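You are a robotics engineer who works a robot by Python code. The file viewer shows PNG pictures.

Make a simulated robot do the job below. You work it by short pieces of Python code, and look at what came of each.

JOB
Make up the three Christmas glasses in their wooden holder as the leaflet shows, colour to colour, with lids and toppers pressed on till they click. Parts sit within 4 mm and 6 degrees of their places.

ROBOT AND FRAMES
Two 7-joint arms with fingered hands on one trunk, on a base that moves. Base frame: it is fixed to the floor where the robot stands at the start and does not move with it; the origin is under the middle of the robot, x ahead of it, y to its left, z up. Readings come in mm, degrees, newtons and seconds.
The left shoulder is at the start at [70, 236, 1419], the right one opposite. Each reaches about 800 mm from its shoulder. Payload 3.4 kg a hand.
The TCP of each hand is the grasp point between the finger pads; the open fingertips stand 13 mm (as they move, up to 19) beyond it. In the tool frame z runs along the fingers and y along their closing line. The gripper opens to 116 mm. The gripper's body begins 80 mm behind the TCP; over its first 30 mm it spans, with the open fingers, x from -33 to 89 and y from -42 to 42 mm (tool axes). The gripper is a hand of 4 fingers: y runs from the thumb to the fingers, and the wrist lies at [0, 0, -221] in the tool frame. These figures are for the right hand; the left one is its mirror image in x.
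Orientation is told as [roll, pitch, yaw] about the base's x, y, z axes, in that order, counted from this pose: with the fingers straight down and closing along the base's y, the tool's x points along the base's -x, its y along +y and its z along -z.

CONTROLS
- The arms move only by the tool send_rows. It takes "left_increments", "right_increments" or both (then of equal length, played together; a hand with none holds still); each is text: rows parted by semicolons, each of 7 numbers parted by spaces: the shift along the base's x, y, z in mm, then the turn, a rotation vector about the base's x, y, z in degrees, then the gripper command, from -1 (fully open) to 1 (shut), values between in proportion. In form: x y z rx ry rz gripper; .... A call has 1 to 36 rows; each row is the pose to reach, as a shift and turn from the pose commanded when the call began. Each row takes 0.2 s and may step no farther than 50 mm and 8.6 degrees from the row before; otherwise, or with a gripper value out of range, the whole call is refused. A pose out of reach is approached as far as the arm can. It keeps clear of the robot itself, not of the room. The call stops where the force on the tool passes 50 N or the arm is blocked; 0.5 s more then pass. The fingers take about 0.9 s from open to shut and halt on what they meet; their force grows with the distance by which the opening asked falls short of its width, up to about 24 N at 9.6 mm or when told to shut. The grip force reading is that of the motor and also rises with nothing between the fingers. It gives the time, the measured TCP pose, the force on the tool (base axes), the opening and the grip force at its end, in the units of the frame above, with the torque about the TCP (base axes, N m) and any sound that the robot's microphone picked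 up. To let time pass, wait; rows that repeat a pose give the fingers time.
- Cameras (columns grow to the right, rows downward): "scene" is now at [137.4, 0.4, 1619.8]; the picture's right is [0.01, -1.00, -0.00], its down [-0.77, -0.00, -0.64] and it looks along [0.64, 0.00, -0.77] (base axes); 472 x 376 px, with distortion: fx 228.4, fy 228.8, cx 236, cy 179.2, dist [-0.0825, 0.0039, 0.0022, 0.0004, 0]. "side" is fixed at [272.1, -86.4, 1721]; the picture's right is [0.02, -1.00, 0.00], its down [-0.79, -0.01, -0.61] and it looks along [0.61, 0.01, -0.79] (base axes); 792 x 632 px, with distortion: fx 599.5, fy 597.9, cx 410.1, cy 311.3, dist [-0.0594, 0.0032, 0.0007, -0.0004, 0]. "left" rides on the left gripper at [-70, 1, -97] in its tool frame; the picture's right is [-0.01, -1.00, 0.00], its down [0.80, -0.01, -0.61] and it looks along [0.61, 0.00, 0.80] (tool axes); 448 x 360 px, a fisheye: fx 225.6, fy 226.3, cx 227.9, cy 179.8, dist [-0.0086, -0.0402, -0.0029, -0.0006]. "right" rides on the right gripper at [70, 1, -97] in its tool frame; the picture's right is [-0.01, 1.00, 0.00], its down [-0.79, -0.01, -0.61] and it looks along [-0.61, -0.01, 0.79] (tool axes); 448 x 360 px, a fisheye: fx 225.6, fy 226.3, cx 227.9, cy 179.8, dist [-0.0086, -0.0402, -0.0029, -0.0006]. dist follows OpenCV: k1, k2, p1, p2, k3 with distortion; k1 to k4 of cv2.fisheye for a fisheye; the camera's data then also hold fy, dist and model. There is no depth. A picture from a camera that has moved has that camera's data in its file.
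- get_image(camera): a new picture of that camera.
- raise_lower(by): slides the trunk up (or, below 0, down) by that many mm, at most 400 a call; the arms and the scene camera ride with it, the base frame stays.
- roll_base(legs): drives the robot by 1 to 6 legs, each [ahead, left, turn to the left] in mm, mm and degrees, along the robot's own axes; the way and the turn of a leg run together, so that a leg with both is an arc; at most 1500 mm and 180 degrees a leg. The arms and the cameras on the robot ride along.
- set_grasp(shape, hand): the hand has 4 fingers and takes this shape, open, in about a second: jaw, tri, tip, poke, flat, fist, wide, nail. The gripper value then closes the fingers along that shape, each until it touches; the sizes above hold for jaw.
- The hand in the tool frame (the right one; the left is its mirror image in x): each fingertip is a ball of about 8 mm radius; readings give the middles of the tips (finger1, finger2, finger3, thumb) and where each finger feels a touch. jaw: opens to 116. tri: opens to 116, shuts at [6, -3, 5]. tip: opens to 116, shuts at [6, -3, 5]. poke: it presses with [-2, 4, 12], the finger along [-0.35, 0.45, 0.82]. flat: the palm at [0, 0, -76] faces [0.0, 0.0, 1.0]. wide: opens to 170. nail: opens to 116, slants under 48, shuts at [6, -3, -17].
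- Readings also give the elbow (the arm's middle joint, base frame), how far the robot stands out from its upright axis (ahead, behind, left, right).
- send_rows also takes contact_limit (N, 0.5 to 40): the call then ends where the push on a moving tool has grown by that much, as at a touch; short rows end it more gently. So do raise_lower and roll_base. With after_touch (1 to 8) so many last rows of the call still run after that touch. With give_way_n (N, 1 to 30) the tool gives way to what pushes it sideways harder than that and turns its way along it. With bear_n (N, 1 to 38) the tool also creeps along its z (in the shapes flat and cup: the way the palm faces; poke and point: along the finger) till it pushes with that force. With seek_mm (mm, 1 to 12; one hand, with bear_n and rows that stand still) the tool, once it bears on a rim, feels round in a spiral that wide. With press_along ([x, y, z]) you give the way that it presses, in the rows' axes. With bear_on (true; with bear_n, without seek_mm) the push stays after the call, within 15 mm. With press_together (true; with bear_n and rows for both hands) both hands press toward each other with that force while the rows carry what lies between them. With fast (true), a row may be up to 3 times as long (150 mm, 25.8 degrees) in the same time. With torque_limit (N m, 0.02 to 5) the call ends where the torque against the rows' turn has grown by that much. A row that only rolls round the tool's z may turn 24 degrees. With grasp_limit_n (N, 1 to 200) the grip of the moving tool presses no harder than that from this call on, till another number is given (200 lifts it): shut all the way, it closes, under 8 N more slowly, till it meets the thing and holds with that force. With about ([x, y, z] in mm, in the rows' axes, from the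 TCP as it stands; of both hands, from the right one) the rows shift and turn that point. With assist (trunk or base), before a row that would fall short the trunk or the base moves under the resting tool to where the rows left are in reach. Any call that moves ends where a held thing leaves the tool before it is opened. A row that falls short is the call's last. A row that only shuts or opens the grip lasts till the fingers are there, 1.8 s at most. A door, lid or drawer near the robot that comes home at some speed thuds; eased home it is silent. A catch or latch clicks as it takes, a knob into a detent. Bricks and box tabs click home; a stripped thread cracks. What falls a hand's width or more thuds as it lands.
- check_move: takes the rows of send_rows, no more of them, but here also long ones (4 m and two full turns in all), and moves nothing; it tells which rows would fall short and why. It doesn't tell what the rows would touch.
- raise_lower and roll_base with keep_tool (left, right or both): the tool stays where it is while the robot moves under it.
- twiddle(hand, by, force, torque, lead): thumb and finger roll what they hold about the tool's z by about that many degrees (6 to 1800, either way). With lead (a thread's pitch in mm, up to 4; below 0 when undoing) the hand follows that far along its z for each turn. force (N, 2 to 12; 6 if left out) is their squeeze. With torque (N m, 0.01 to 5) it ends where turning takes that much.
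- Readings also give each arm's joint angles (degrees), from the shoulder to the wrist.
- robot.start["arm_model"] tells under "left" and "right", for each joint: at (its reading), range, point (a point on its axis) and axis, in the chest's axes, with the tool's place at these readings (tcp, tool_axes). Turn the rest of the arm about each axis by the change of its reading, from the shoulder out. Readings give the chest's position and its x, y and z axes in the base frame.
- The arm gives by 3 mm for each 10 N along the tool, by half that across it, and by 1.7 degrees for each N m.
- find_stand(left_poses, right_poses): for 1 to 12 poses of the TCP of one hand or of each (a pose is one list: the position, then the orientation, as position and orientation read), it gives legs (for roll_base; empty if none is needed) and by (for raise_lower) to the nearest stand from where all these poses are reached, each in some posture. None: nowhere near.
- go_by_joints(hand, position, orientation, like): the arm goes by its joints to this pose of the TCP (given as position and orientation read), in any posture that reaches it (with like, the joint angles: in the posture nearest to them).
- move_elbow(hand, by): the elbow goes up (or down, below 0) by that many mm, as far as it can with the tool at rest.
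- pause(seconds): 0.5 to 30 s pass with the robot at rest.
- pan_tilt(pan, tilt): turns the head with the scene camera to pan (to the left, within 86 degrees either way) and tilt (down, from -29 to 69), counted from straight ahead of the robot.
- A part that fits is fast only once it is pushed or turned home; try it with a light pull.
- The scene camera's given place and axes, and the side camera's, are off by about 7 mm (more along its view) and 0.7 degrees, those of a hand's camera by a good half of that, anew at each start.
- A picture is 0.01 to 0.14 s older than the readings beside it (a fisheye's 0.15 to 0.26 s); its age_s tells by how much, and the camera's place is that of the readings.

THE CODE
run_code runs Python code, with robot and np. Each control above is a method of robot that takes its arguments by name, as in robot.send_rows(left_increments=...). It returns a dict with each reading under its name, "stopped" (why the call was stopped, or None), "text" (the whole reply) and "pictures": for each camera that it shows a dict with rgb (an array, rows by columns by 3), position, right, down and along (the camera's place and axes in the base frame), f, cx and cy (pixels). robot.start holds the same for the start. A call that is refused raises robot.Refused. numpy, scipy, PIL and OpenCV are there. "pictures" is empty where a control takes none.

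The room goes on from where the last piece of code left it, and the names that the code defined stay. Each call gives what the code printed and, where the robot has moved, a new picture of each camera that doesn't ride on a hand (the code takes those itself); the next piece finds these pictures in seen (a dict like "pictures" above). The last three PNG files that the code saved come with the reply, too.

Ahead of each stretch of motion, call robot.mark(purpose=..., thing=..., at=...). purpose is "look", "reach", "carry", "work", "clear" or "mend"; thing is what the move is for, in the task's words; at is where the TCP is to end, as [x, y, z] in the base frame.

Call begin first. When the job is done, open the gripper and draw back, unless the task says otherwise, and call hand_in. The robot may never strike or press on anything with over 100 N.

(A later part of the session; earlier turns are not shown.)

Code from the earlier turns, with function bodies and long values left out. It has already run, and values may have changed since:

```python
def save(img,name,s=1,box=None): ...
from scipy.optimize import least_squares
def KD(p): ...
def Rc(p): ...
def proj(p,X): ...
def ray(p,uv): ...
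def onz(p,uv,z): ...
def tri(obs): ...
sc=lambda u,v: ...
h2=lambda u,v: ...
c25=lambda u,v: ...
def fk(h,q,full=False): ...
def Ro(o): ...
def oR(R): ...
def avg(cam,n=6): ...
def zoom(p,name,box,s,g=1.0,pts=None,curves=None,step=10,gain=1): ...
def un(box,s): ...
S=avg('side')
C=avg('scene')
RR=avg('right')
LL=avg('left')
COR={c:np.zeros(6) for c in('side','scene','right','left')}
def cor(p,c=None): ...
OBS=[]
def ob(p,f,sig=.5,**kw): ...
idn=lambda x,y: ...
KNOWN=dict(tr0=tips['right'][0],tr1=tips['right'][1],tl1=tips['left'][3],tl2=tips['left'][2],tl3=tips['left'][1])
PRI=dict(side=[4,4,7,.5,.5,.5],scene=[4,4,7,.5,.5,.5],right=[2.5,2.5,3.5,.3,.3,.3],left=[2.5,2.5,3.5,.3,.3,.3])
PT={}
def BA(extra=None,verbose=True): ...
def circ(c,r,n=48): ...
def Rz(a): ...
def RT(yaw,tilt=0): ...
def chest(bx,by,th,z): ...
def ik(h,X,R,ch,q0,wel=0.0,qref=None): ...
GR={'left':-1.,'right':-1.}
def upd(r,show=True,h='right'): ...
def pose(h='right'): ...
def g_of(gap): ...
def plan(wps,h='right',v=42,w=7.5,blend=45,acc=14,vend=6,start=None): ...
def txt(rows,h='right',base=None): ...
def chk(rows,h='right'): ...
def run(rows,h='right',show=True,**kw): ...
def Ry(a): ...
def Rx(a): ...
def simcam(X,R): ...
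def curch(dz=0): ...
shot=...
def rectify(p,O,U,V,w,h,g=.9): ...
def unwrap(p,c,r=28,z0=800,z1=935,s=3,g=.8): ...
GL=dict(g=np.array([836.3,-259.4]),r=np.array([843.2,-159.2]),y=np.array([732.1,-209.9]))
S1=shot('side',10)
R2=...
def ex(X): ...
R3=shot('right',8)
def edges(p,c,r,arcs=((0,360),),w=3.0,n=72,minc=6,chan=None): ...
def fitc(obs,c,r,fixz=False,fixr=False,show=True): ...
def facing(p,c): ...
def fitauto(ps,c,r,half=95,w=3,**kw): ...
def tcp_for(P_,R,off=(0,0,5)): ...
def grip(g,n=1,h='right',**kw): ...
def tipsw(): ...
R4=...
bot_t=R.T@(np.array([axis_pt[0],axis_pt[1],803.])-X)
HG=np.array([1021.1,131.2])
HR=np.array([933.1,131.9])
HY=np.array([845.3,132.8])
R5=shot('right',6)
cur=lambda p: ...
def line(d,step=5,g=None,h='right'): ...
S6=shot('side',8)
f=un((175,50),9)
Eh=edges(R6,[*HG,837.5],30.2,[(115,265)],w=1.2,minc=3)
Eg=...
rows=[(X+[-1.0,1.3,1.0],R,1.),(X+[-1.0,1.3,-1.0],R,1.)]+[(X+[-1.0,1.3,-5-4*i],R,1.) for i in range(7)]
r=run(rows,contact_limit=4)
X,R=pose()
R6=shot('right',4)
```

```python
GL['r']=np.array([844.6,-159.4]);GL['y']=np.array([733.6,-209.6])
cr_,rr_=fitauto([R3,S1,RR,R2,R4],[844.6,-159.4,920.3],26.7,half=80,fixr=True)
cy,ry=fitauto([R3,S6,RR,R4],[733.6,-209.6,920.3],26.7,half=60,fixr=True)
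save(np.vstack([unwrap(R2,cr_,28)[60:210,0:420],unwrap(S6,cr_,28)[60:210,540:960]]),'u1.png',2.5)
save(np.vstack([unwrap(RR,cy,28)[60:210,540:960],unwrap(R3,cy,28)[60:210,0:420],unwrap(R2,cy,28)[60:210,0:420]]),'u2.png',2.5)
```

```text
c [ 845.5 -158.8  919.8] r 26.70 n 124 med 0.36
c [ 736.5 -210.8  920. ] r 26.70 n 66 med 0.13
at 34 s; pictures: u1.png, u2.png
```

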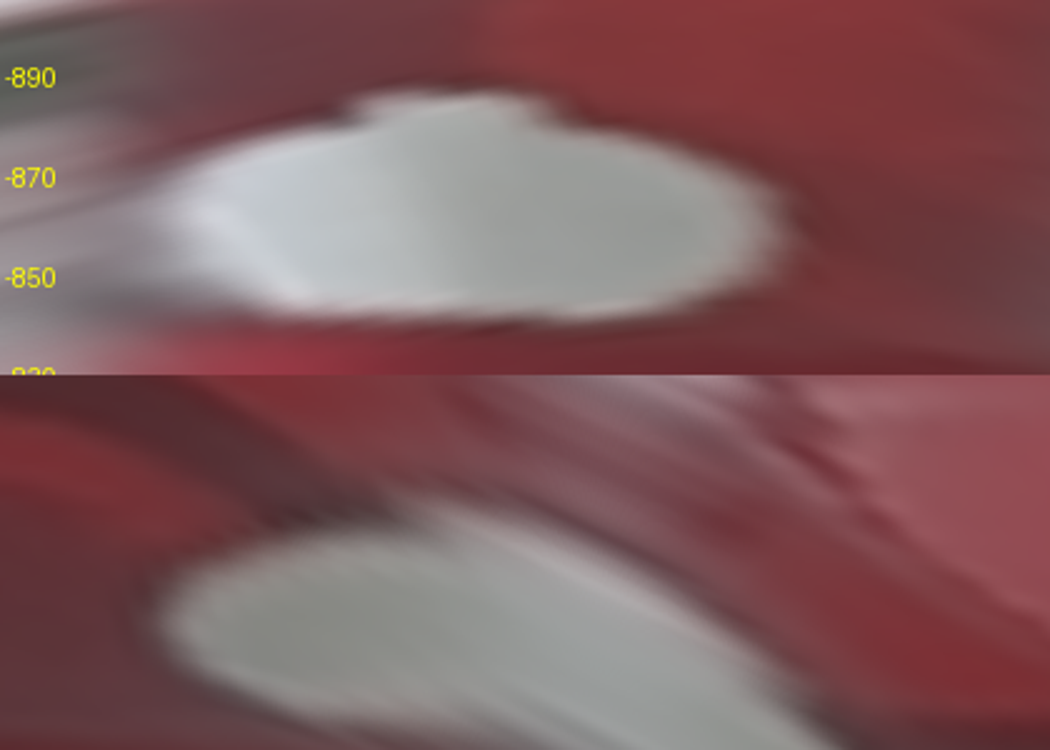

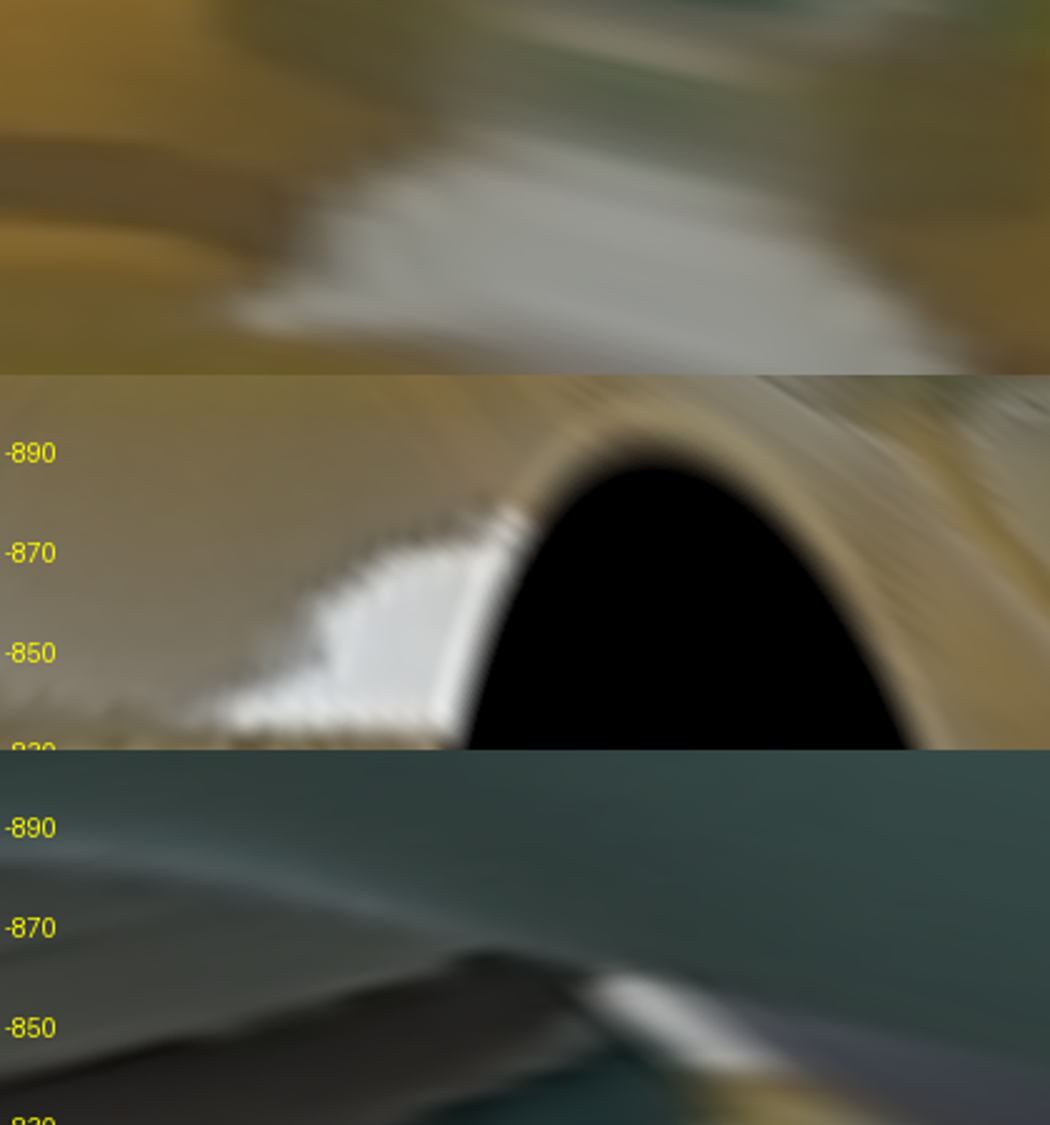

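```python
robot.mark(purpose='clear',thing='green glass',at=[1012,128,985])
r=grip(g_of(76))
X,R=pose();Rr_=RT(-25,0)
robot.mark(purpose='reach',thing='red glass',at=[845,-159,887])
rows=plan([(X+[0,0,75],R,None),((915,-10,1022),RT(-8,4),None),((845,-155,985),Rr_,g_of(80)),((845,-159,955),None,None)],blend=45)
t=robot.check_move(right_increments=txt(rows))['text'];print(len(rows),t)
if t.startswith('every row'):
    r=run(rows)
    R7=shot('right',6);S7=shot('side',6)
    c7,_=fitauto([R7],[845.3,-159,920],26.7,half=110,fixr=True,fixz=True)
    zoom(R7,'r.png',(0,0,448,360),2,.8,step=20,curves=[proj(cor(R7),circ(c7,26.7))])
    zoom(S7,'s.png',(260,225,350,315),10,.8,curves=[proj(cor(S7),circ([*HG,930],26.7)),proj(cor(S7),circ([*HG,837.5],29.75))])
```

```text
t 35.6 stopped: None | pos [1018.3, 130.1, 896.9] ori [0.0, -9.9, 9.9] F [0.1, 0.8, -0.3] T [0.0, -0.05, 0.03] gap 76.7 gf 0.0
   q [71.2, 21.9, 84.8, 53.5, -64.4, -80.2, -114.6] elbow [678.7, 168.5, 1132.8] chest [214.1, 92.0, 1207.5]
    right_mean force [0.07, 0.18, -0.12]
    right joints allow a turn about the tool's z of [290.0, -60.0]
14 every row is in reach
right fingertips at the last pose, as now bent (base frame): [[847.0, -108.0, 951.0], [882.0, -124.0, 951.0], [843.0, -207.0, 951.0], [810.0, -191.0, 951.0]]
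t 38.9 stopped: None | pos [844.7, -159.2, 956.9] ori [0.2, 0.1, -25.0] F [-0.9, 0.1, -0.3] T [0.01, -0.01, 0.0] gap 80.0 gf 0.0
   q [76.7, 36.5, 94.5, 93.6, -79.3, -94.3, -134.6] elbow [710.4, 116.1, 1162.7] chest [214.9, 90.1, 1209.9]
    right joints allow a turn about the tool's z of [300.0, -40.0]
c [ 843.3 -159.6  920. ] r 26.70 n 44 med 0.09
at 39 s; pictures: scene, side, r.png, s.png
```

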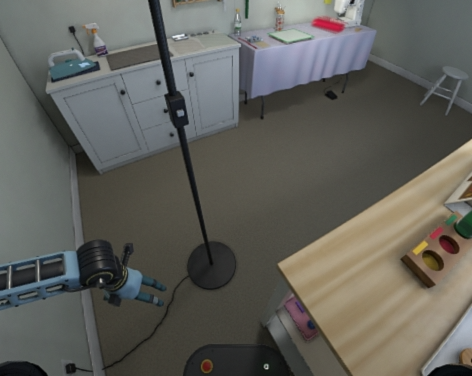

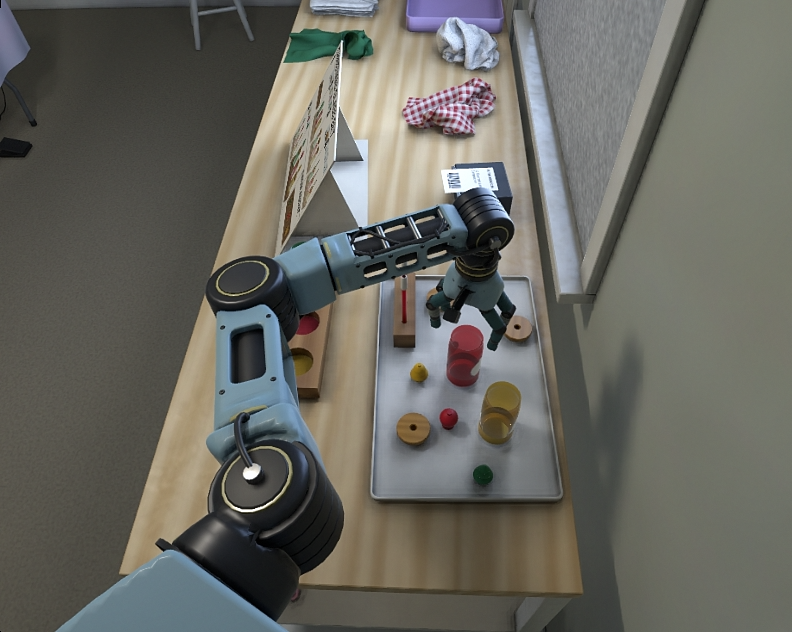

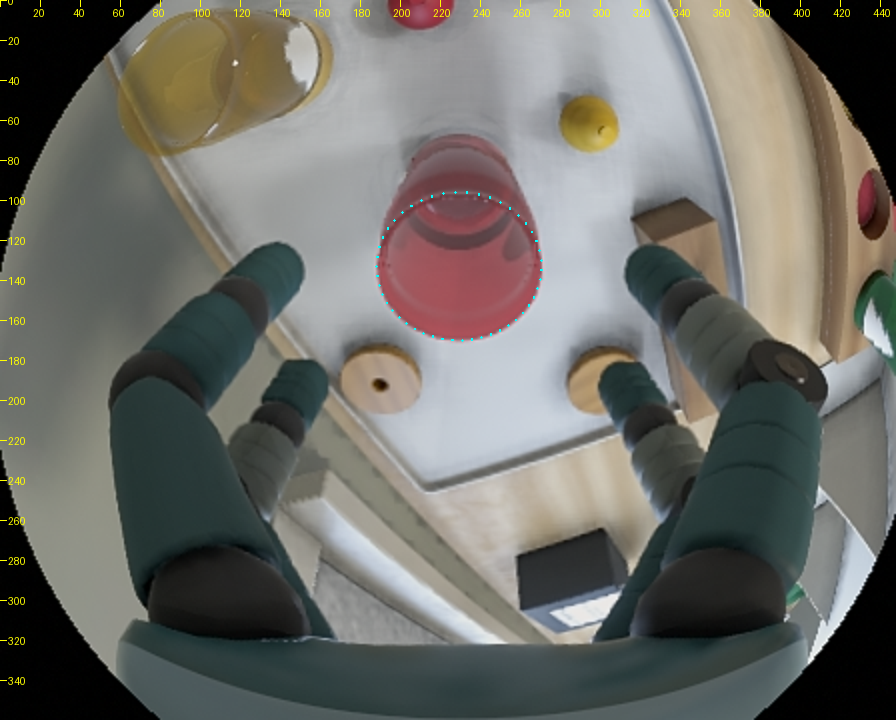

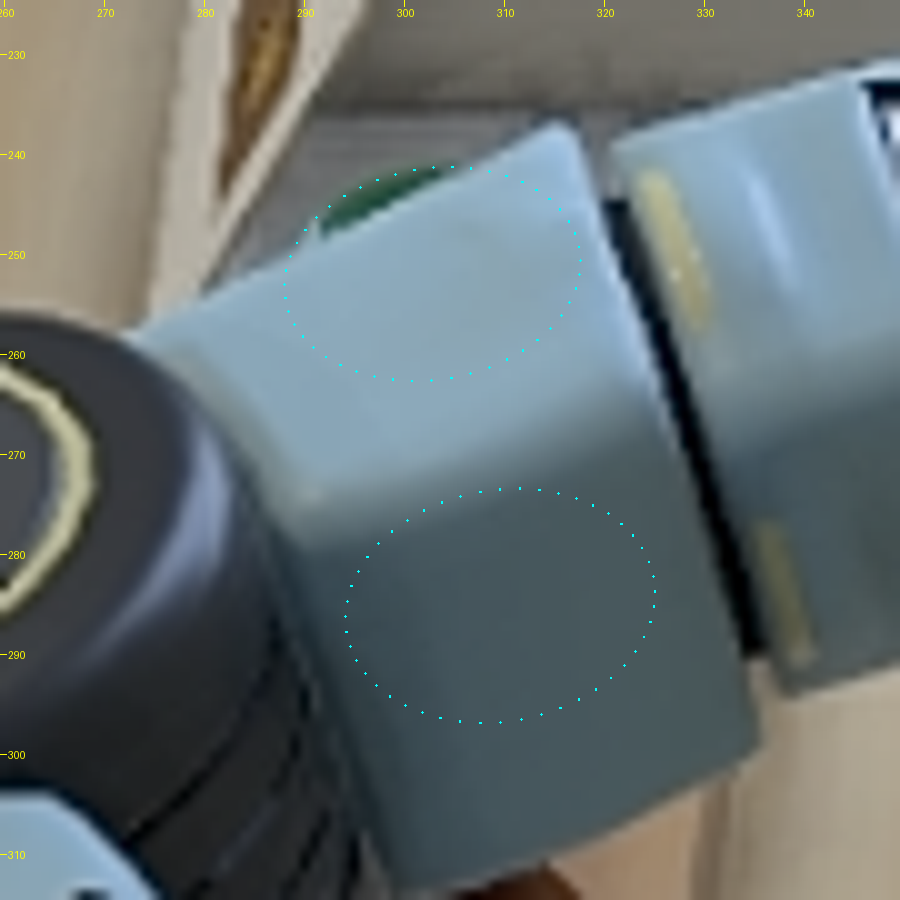

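```python
def camrays(p,E):
    Rm=Rc(p);return np.array([Rm@ray(p,e) for e in E])
CIR={};CE=[]
def addc(name,p,c,r,half=90,w=2,rk=None,arcs=None,minc=3,chan=None):
    CIR.setdefault(name,[np.array(c,float),rk or name]);RAD.setdefault(rk or name,r)
    f=facing(p,c);E=edges(p,c,r,arcs or [(f-half,f+half)],w=w,n=36,minc=minc,chan=chan)
    if len(E)>2: CE.append((name,p,camrays(p,E),E))
RAD={}
for n,H in(('hg',HG),('hr',HR),('hy',HY)):
    for p in (S,R2,C): addc('c'+n,p,[*H,837.5],29.75,half=180,rk='hole')
for p in (R5,R6): addc('chg',p,[*HG,837.5],29.75,half=55,rk='hole')
for n,ps in (('lid3',[R3,S6,R7]),('lid2',[R3,S1,R2]),('lid1',[S1,RR,LL])):
    for p in ps: addc('c'+n,p,PT[n],27.9,half=80,rk='lid')
for p in (R3,S1,RR,R2): addc('rimg',p,[838.2,-260.3,920],26.7,half=65,rk='rim')
for p in (R3,S1,RR,R2,R4,R7): addc('rimr',p,[844.5,-159.3,920],26.7,half=65 if p is not R7 else 100,rk='rim',w=3)
for p in (R3,S6,RR,R7): addc('rimy',p,[736,-210.6,920],26.7,half=60,rk='rim',w=3)
PP={}
def BA2(extra=ex,verbose=True):
    cnt={}
    for n,p,uv,s in OBS: cnt.setdefault(n,[]).append((p,uv))
    names=[n for n in cnt if n not in KNOWN and len(cnt[n])>1];cams=list(COR);cn=list(CIR);rn=list(RAD)
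    pics={id(o[1]):o[1] for o in OBS+CE};hp=[k for k,p in pics.items() if p['cam']=='right']
    parts=[COR[c] for c in cams]+[PT[n] if n in PT else tri([(cor(p),uv) for p,uv in cnt[n]])[0] for n in names]+[CIR[n][0] for n in cn]+[[RAD[k]] for k in rn]+[PP.get(k,np.zeros(6)) for k in hp]
    idx=np.cumsum([0]+[len(a) for a in parts]);keys=[('c',c) for c in cams]+[('p',n) for n in names]+[('o',n) for n in cn]+[('r',k) for k in rn]+[('h',k) for k in hp]
    groups={}
    for o in OBS:
        if o[0] in names or o[0] in KNOWN: groups.setdefault(id(o[1]),[]).append(o)
    def res(x,det=False):
        V={k:x[idx[i]:idx[i+1]] for i,k in enumerate(keys)};X={n:V['p',n] for n in names};X.update(KNOWN)
        r=[V['c',c]/np.array(PRI[c]) for c in cams]+[V['h',k]/np.array([.5,.5,.5,.1,.1,.1]) for k in hp]
        pc={k:cor(p,V['c',p['cam']]+(V['h',k] if ('h',k) in V else 0)) for k,p in pics.items()};Rm={k:np.array([q['right'],q['down'],q['along']]) for k,q in pc.items()};D=[]
        for k,g in groups.items():
            e=proj(pc[k],[X[o[0]] for o in g])-np.array([o[2] for o in g]);r.append((e/np.array([o[3] for o in g])[:,None]).ravel())
        for n,p,d,E in CE:
            k=id(p);c=V['o',n];o=pc[k]['position'];dw=d@Rm[k];t=(c[2]-o[2])/dw[:,2];Q=o+dw*t[:,None]
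            e=np.linalg.norm(Q[:,:2]-c[:2],axis=1)-V['r',CIR[n][1]][0];r.append(e/(t/p['f'])/.7)
            if det: D.append((n,p['cam'],np.median(np.abs(e)).round(2)))
        r.append(np.array(extra(X),float))
        for grp in (('chg','chr','chy'),('clid1','clid2','clid3'),('rimg','rimr','rimy')):
            r.append(np.diff([V['o',n][2] for n in grp])/.3)
        r.append([(V['o','chr'][2]-X['hr'][2])/.3]);r+= [(V['o','c'+n]-X[n])/.5 for n in('lid1','lid2','lid3')]
        return (V,X,D) if det else np.concatenate(r)
    s=least_squares(res,np.concatenate(parts),loss='soft_l1',f_scale=1.5,max_nfev=25)
    V,X,D=res(s.x,True);PT.update(X)
    for c in cams: COR[c]=V['c',c]
    for n in cn: CIR[n][0]=V['o',n]
    for k in rn: RAD[k]=V['r',k][0]
    for k in hp: PP[k]=V['h',k]
    if verbose:
        print(COR,'cost',s.cost,len(s.fun));print({n:CIR[n][0].round(1).tolist() for n in cn},{k:round(v,2) for k,v in RAD.items()})
        print([d for d in D if d[2]>.6]);print([PP[k].round(2).tolist() for k in hp])
        for n in names: print(n,X[n].round(1),end='; ')
import time;t0=time.time();BA2();print(time.time()-t0)
zoom(R7,'r.png',(160,0,375,260),5,.8,pts=proj(cor(R7),[PT[n] for n in('lid3','ytip','blkFLt','blkFRt','blkFLb','blkFRb','blkBRt')]))
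```

```text
{'side': array([-3.54, -0.06,  5.78, -0.06,  0.35,  0.38]), 'scene': array([ 2.2 ,  0.6 ,  6.36, -0.66, -0.08, -0.17]), 'right': array([-2.26,  0.07,  6.78,  0.15, -0.08,  0.56]), 'left': array([-0.87,  1.44, -4.95,  0.09,  0.36, -0.07])} cost 213.36457482583972 932
{'chg': [1021.4, 130.6, 837.9], 'chr': [933.3, 131.5, 837.8], 'chy': [845.3, 132.3, 837.8], 'clid3': [941.0, -263.0, 824.1], 'clid2': [1008.0, -122.6, 824.1], 'clid1': [730.4, -75.3, 824.0], 'rimg': [837.8, -261.4, 921.2], 'rimr': [845.2, -160.4, 921.3], 'rimy': [737.2, -212.0, 921.4]} {'hole': np.float64(29.76), 'lid': np.float64(27.56), 'rim': np.float64(25.97)}
[('chg', 'scene', np.float64(1.54)), ('chr', 'scene', np.float64(1.6)), ('chy', 'scene', np.float64(0.69)), ('rimg', 'right', np.float64(0.79)), ('rimr', 'right', np.float64(0.99))]
[[-0.08, 0.1, -0.29, 0.04, 0.07, 0.05], [0.1, 0.04, 0.4, -0.04, -0.03, -0.07], [0.07, -0.04, 0.0, -0.0, -0.01, -0.0], [-0.11, 0.02, 1.03, 0.07, 0.0, 0.02], [0.42, 1.11, 0.15, 0.01, -0.04, 0.0], [-0.52, -5.74, -17.98, -0.05, 0.0, 0.04]]
lid1 [730.5 -75.3 824.1]; trayFL [613.9 -15.  814.7]; trayFR [ 620.  -304.7  814.7]; gtip [ 652.2 -186.4  851.2]; rtip [ 743.4 -133.5  852.3]; ytip [834.4 -83.8 853. ]; blkFLt [902.1 -35.9 845. ]; blkFRt [903.2 -74.3 844.8]; blkFLb [901.6 -35.4 807.6]; srb [932.  -54.  845.4]; boxL [1239.4 -165.6  802.4]; boxR [1248.2 -273.   802.5]; blkBRt [1051.9  -71.9  844.9]; lid2 [1008.2 -122.6  824.1]; lid3 [ 941.1 -263.1  824.2]; hg [1020.9  131.   837.7]; hr [933.2 131.6 837.7]; hy [845.9 132.5 837.4]; tabL [490.6 350.6 802.1]; tabR [ 484.1 -322.7  802. ]; leafR [1101.1   26.5  817.1]; leafL [1104.8  220.6  800.1]; holFRb [794.9  89.7 802.2]; blkFRb [901.3 -74.1 807.6]; sg [1021.7  -52.6  971.4]; sy [976.6 -53.6 971.3]; sr [931.7 -54.7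 971.3]; holFRt [793.5  88.7 837.4]; sy1 [816.1 167.6 837.6]; sy2 [876.  167.2 837.6]; sr1 [903.6 166.8 837.6]; sr2 [964.  166.3 837.7]; sg1 [992.3 166.1 837.7]; sg2 [1052.7  166.   837.6]; trayBL [1067.1   -6.1  814.8]; 13.65601658821106
at 39 s; pictures: r.png
```

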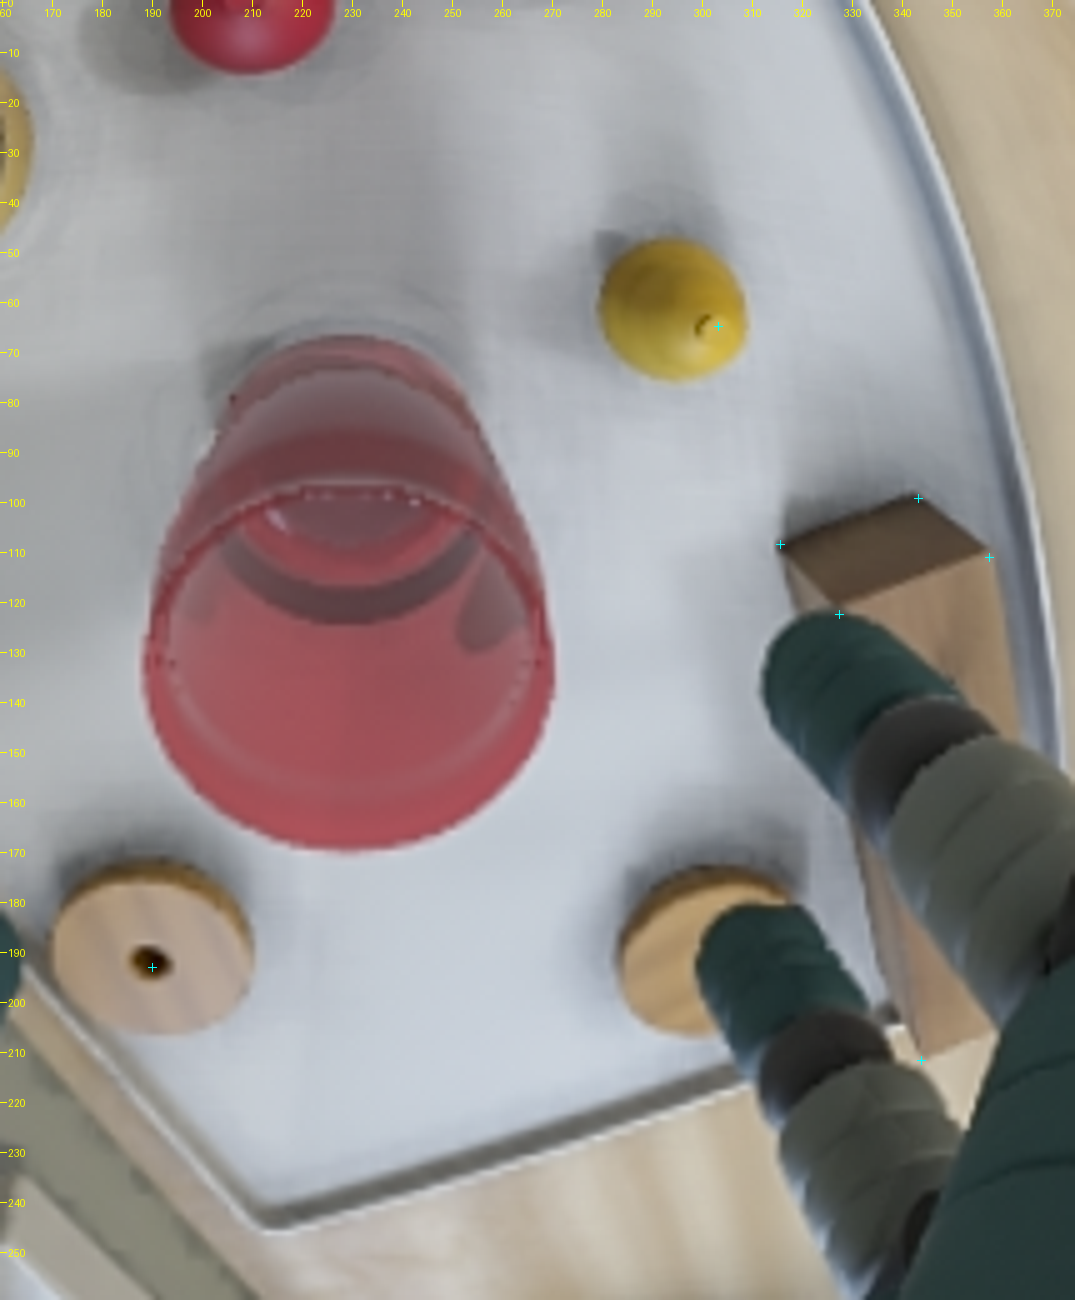

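```python
CE[:]=[o for o in CE if o[1] is not R4 and o[1] is not C];PP.pop(id(R4),None)
Xg=np.array([844.2,-159.8,887.])
r=run(plan([(Xg,RT(-25,0),g_of(74))],v=30))
if not r['stopped']:
    r=grip(1,grasp_limit_n=16);print(r['right_fingertips']);print(tipsw().mean(0))
    R8=shot('right',6)
    c8,_=fitauto([R8],[844.3,-159.8,920.5],26.5,half=105,fixr=True,fixz=True)
    zoom(R8,'r.png',(130,20,340,265),4,.8,curves=[proj(cor(R8),circ(c8,26.5))])
```

```text
t 40.5 stopped: None | pos [845.3, -158.9, 886.6] ori [0.2, -0.1, -25.0] F [0.9, 0.1, 0.2] T [0.02, 0.02, -0.04] gap 74.3 gf 0.1
   q [71.8, 35.8, 105.5, 90.7, -75.0, -85.8, -133.7] elbow [707.4, 112.6, 1137.0] chest [214.7, 90.1, 1209.8]
    right joints allow a turn about the tool's z of [300.0, -40.0]
t 42.3 stopped: None | pos [845.4, -158.9, 886.6] ori [0.2, -0.1, -25.0] F [-0.6, -0.8, -0.7] T [-0.01, -0.02, -0.03] gap 37.1 gf 16.2
   q [71.8, 35.8, 105.5, 90.7, -75.0, -85.8, -133.7] elbow [707.4, 112.6, 1137.0] chest [214.8, 90.1, 1209.8]
    right_mean force [-0.13, 0.12, -0.02]
    right_touch [[15.2, 23.2, 5.0], [-15.8, 23.2, 4.8], [-14.6, -22.8, 5.3], [15.7, -21.3, 4.4]]
    right joints allow a turn about the tool's z of [300.0, -40.0]
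[[19.2, 27.6, 4.3], [-19.3, 27.7, 4.3], [-19.2, -26.9, 4.8], [19.4, -25.0, 4.0]]
[ 845.75 -158.11  882.25]
c [ 844.4 -158.   920.5] r 26.50 n 42 med 0.11
at 42 s; pictures: scene, side, r.png
```

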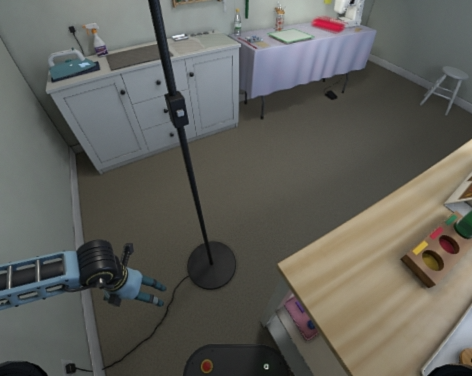

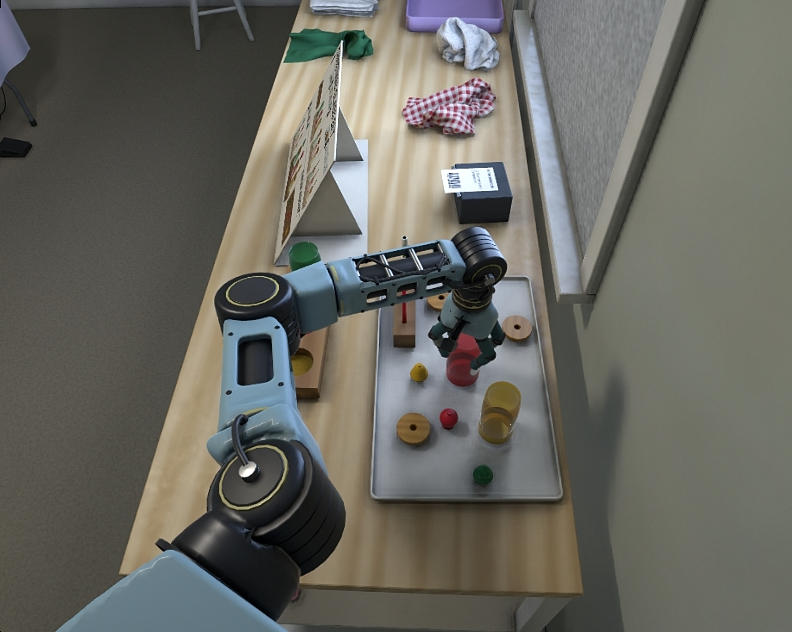

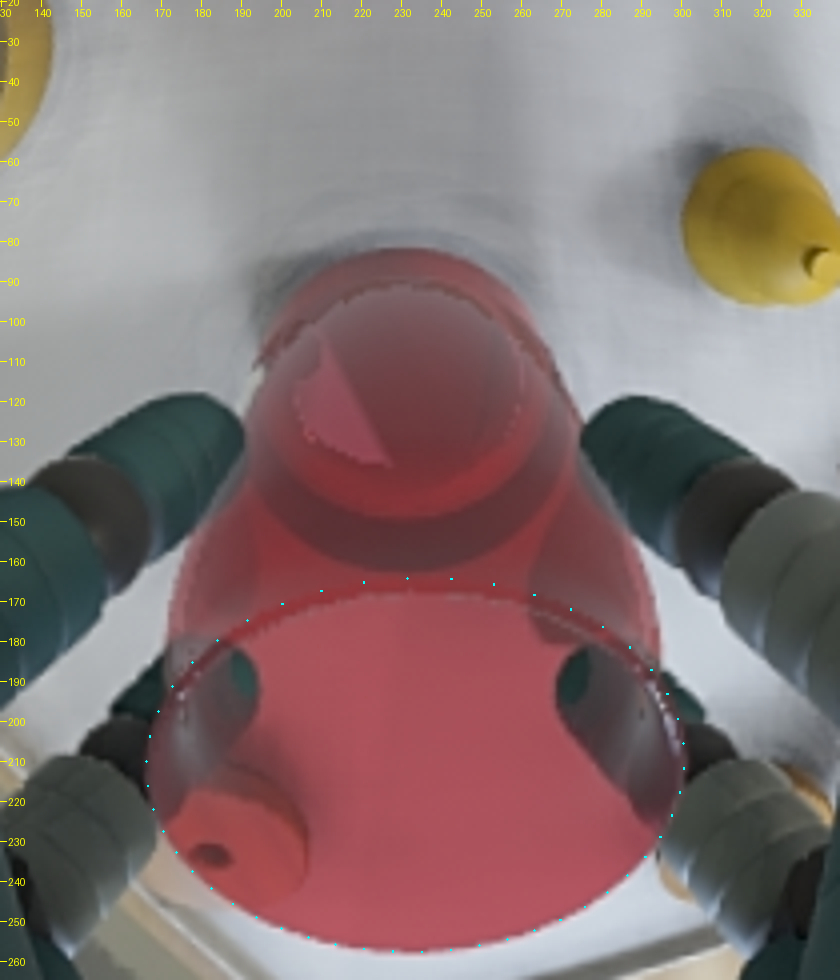

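```python
X,R=pose();axis_pt=np.array([845.4,-158.1,803.]);bot_t=R.T@(axis_pt-X);print(bot_t)
HG=np.array([1021.0,131.0]);HR=np.array([933.1,131.7]);HY=np.array([845.3,132.5])
Rp=RT(3,0);Xp=tcp_for([*HR,836],Rp,bot_t)
rows=plan([(X+[0,0,75],None,None),((850,25,962),RT(-8,0),None),(Xp+[0,0,38],Rp,None),(Xp,None,None)],blend=30,v=38,vend=4)
for X_,R_,g in rows: print((X_+R_@bot_t).round(),end=' ')
t=robot.check_move(right_increments=txt(rows))['text'];print(len(rows),t)
def holegap(p,H,b):
    f=facing(p,H)+180
    Eh=edges(p,[*H,837.5],30.0,[(f-70,f+70)],w=1.8,minc=3);ch,_=fitc([(p,Eh)],[*H,837.5],29.9,fixz=True,fixr=True)
    Eg=edges(p,b+[0,0,11],28.5,[(f-70,f+70)],w=2,minc=2);cg,_=fitc([(p,Eg)],b+[0,0,11],28.5,fixz=True,fixr=True)
    print('hole - glass',ch-cg);return Eh,Eg,ch,cg
if t.startswith('every row'):
    robot.mark(purpose='carry',thing='red glass',at=(Xp-[0,0,23]).round().tolist())
    r=run(rows);X,R=pose();b=X+R@bot_t;print('b',b)
    R9=shot('right',6);Eh,Eg,ch,cg=holegap(R9,HR,b)
    zoom(R9,'r.png',(175,55,290,135),9,.7,step=5,curves=[Eh,Eg])
```

```text
[ 0.48  0.43 83.6 ]
[ 845. -158.  815.] [ 845. -158.  841.] [ 846. -147.  874.] [ 846. -111.  878.] [847. -74. 878.] [848. -37. 878.] [849.   0. 878.] [859.  35. 878.] [881.  65. 877.] [903.  94. 876.] [923. 119. 874.] [933. 131. 860.] [933. 132. 844.] [933. 132. 836.] 14 every row is in reach
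right fingertips at the last pose, as now bent (base frame): [[912.0, 158.0, 914.0], [950.0, 160.0, 914.0], [953.0, 106.0, 914.0], [915.0, 106.0, 915.0]]
t 45.7 stopped: None | pos [932.0, 132.5, 917.9] ori [-0.3, 0.2, 2.9] F [0.1, 0.4, -2.0] T [0.0, 0.0, 0.01] gap 36.2 gf 16.4
   q [78.7, 8.6, 90.0, 75.3, -78.9, -88.8, -116.5] elbow [642.1, 226.5, 1153.8] chest [214.0, 92.1, 1205.6]
    right_touch [[15.7, 21.9, 4.8], [-15.4, 23.8, 3.8], [-15.1, -23.6, 4.3], [17.1, -20.3, 4.0]]
    right joints allow a turn about the tool's z of [290.0, -60.0]
b [931.23 132.46 834.3 ]
c [932.6 133.2 837.5] r 29.90 n 23 med 0.10
c [929.7 133.  845.3] r 28.50 n 17 med 0.11
hole - glass [ 2.95  0.22 -7.8 ]
at 46 s; pictures: scene, side, r.png
```

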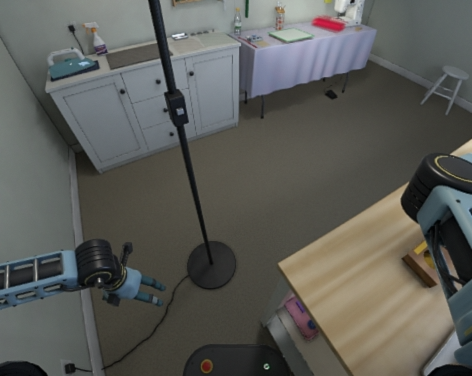

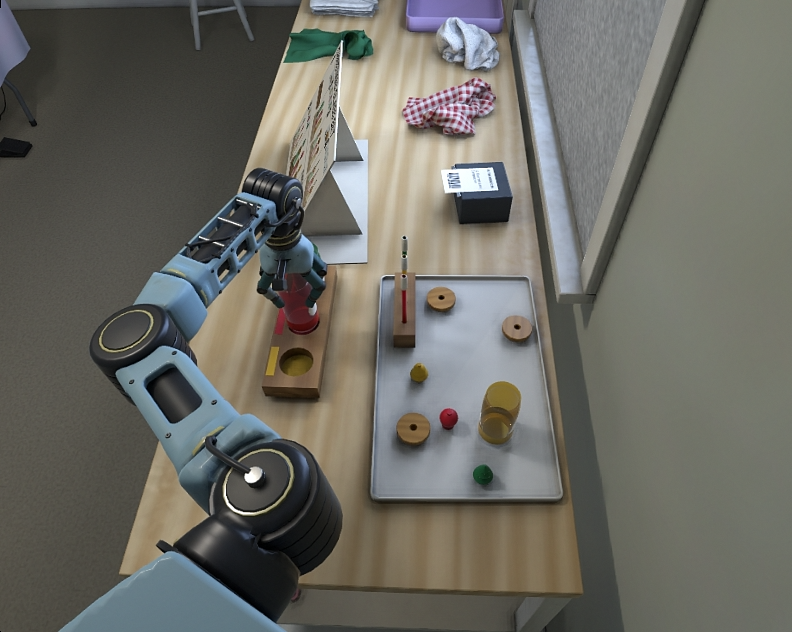

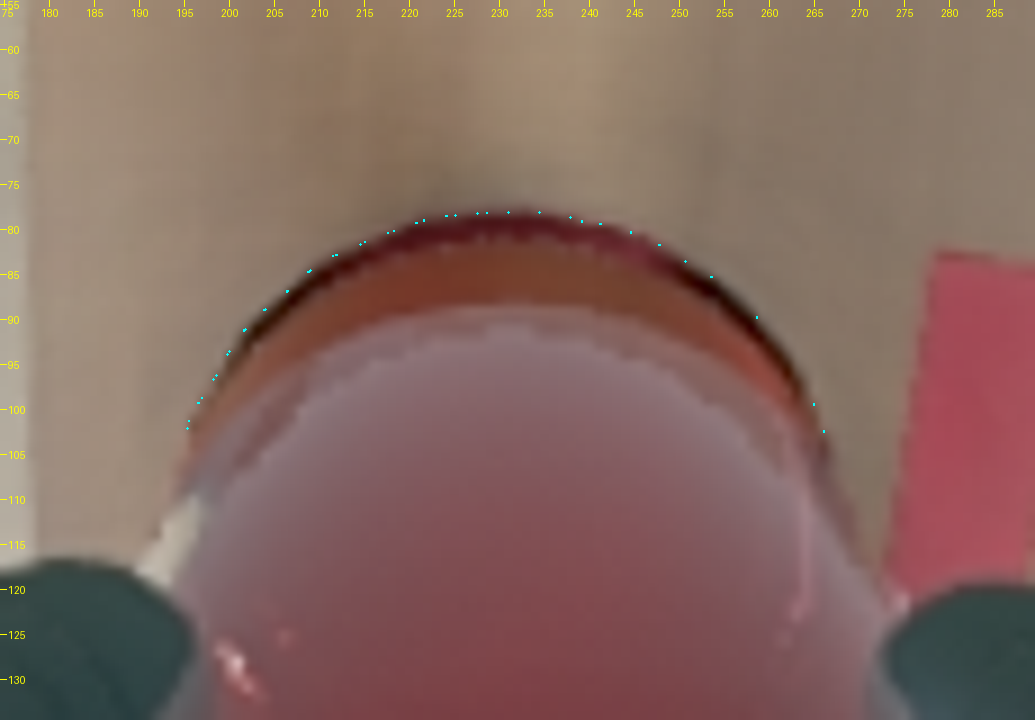

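```python
Eg=np.array([(230,81.5),(220,82.7),(210,86.8),(203,92.5),(240,82.3),(250,85.6),(258,91),(263,97.5)])
for dz in (9,11):
    fitc([(R9,Eg)],b+[0,0,dz],28.5,fixz=True);fitc([(R9,Eg)],b+[0,0,dz],28.5,fixz=True,fixr=True)
fitc([(R9,Eh)],[*HR,837.5],29.9,fixz=True)
f=facing(R8,c8)+180;E8=edges(R8,[845.4,-158.1,813],28,[(f-70,f+70)],w=3,minc=2)
for dz in (9,11): fitc([(R8,E8)],[845.4,-158.1,803+dz],28.5,fixz=True)
c9,_=fitauto([R9],b+[0,0,117.5],26.5,half=105,fixr=True,fixz=True);print(b)
S9=shot('side',8)
zoom(S9,'s.png',(275,290,335,345),14,.8,step=5,curves=[proj(cor(S9),circ([*HR,837.5],29.75)),proj(cor(S9),circ(b+[0,0,10],28.3))])
```

```text
c [934.8 133.5 843.3] r 30.78 n 8 med 0.14
c [932.2 133.6 843.3] r 28.50 n 8 med 0.42
c [934.  133.4 845.3] r 30.42 n 8 med 0.14
c [931.8 133.5 845.3] r 28.50 n 8 med 0.34
c [933.1 133.3 837.5] r 30.33 n 23 med 0.08
c [ 843.3 -157.8  812. ] r 27.51 n 28 med 0.26
c [ 842.6 -157.5  814. ] r 27.18 n 28 med 0.26
c [934.3 133.6 951.8] r 26.50 n 22 med 0.34
[931.23 132.46 834.3 ]
at 46 s; pictures: s.png
```

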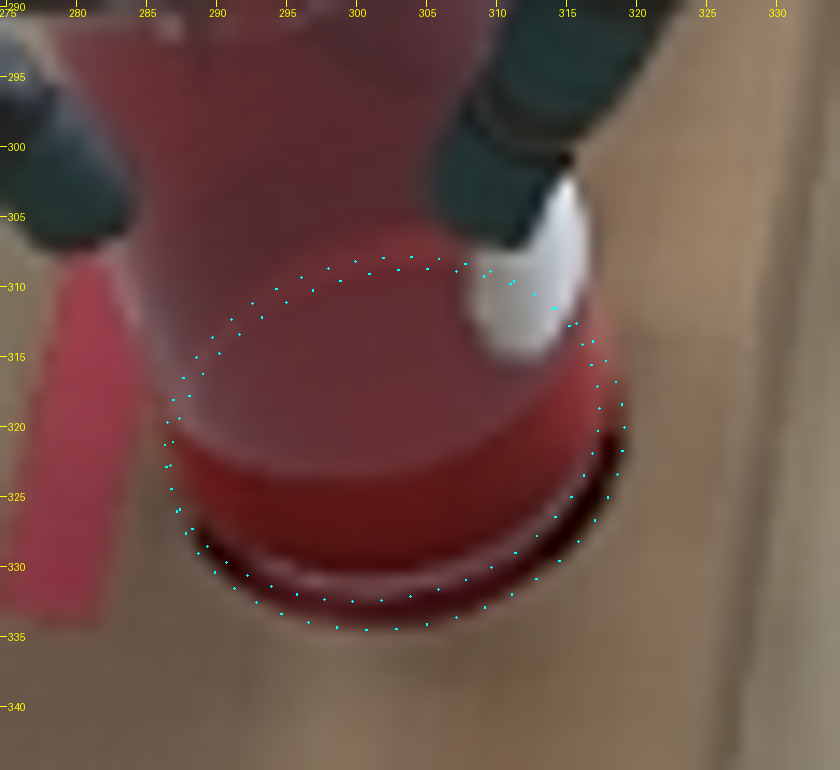

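```python
X,R=pose();rows=[(X+[0.5,-0.2,-4.5*(i+1)],R,1.) for i in range(7)]
r=run(rows,contact_limit=4)
X,R=pose();print('bottom',X+R@bot_t,r['right_fingertips'])
```

```text
t 47.6 stopped: stopped in row 7 (right hand): the force on the tool changed by as much as was asked; the commanded pose now lies on the row's line, as far along as the tool got | pos [931.9, 131.5, 896.8] ori [-0.2, 0.2, 2.9] F [-0.7, 0.6, 0.0] T [-0.02, 0.0, 0.01] gap 36.2 gf 16.2
   q [76.4, 9.1, 91.6, 73.8, -77.0, -86.9, -116.0] elbow [639.7, 221.4, 1140.1] chest [213.8, 92.0, 1205.5]
    right_touch [[14.7, 21.6, 5.0], [-16.5, 22.5, 3.9], [-15.3, -22.9, 4.0], [17.1, -20.7, 4.0]]
    right joints allow a turn about the tool's z of [280.0, -60.0]
    stopped in row 7 (right hand) the force on the tool changed by as much as was asked; the commanded pose now lies on the row's line, as far along as the tool got
bottom [931.12 131.6  813.2 ] [[18.5, 25.8, 3.8], [-18.9, 27.0, 4.0], [-19.3, -25.7, 4.1], [19.4, -23.9, 4.1]]
at 48 s; pictures: scene, side
```

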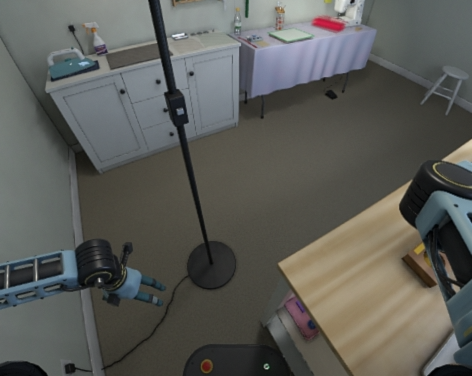

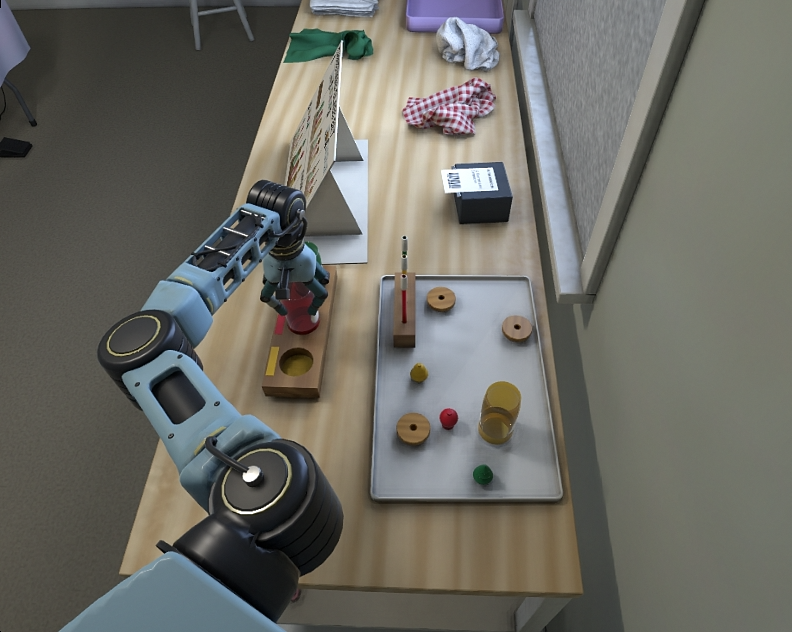

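```python
save(np.vstack([unwrap(R7,[736.5,-211.3],28)[60:210,0:420],unwrap(RR,[736.5,-211.3],28)[60:210,540:960]]),'u2.png',2.5)
X,R=pose()
rows=plan([(X+[0,0,72],R,None),((800,-40,985),RT(-20,0),None),((737,-205,985),RT(-36,0),g_of(80)),((737,-211,955),None,None)],blend=40)
GRs=GR['right'];GR['right']=g_of(76)
rows=plan([(X+[0,0,72],R,None),((800,-40,980),RT(-20,0),None),((737,-208,978),RT(-36,0),g_of(80)),((737,-211,953),None,None)],blend=40);GR['right']=GRs
t=robot.check_move(right_increments=txt(rows))['text'];print(len(rows),t)
if t.startswith('every row'):
    robot.mark(purpose='clear',thing='red glass',at=(X+[0,0,72]).round().tolist())
    r=grip(g_of(76))
    robot.mark(purpose='reach',thing='yellow glass',at=[737,-211,887])
    r=run(rows)
    R10=shot('right',6);S10=shot('side',6)
    c10,_=fitauto([R10],[737,-211.5,920.5],26.5,half=110,fixr=True,fixz=True)
    zoom(R10,'r.png',(0,0,448,360),3,.8,step=20,curves=[proj(cor(R10),circ(c10,26.5))])
```

```text
15 every row is in reach
right fingertips at the last pose, as now bent (base frame): [[738.0, -178.0, 948.0], [770.0, -200.0, 948.0], [739.0, -243.0, 949.0], [709.0, -219.0, 948.0]]
t 48.9 stopped: None | pos [932.0, 131.4, 897.0] ori [-0.2, 0.1, 2.9] F [-0.9, -0.9, 0.0] T [-0.03, -0.02, 0.0] gap 76.3 gf 0.1
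   q [76.4, 9.1, 91.6, 73.8, -77.0, -86.8, -116.0] elbow [639.7, 221.4, 1140.1] chest [213.8, 92.0, 1205.6]
    right_mean force [-0.1, -0.09, -0.06]
    right joints allow a turn about the tool's z of [280.0, -60.0]
t 52.6 stopped: None | pos [737.7, -210.6, 951.9] ori [-0.2, -0.1, -36.0] F [-0.4, 0.2, -1.2] T [-0.01, 0.0, 0.02] gap 79.4 gf 0.1
   q [78.4, 41.1, 97.8, 110.6, -81.8, -92.8, -145.7] elbow [716.9, 95.4, 1161.7] chest [214.1, 90.1, 1204.7]
    right joints allow a turn about the tool's z of [310.0, -20.0]
c [ 737.2 -210.7  920.5] r 26.50 n 44 med 0.12
at 53 s; pictures: scene, side, u2.png, r.png
```

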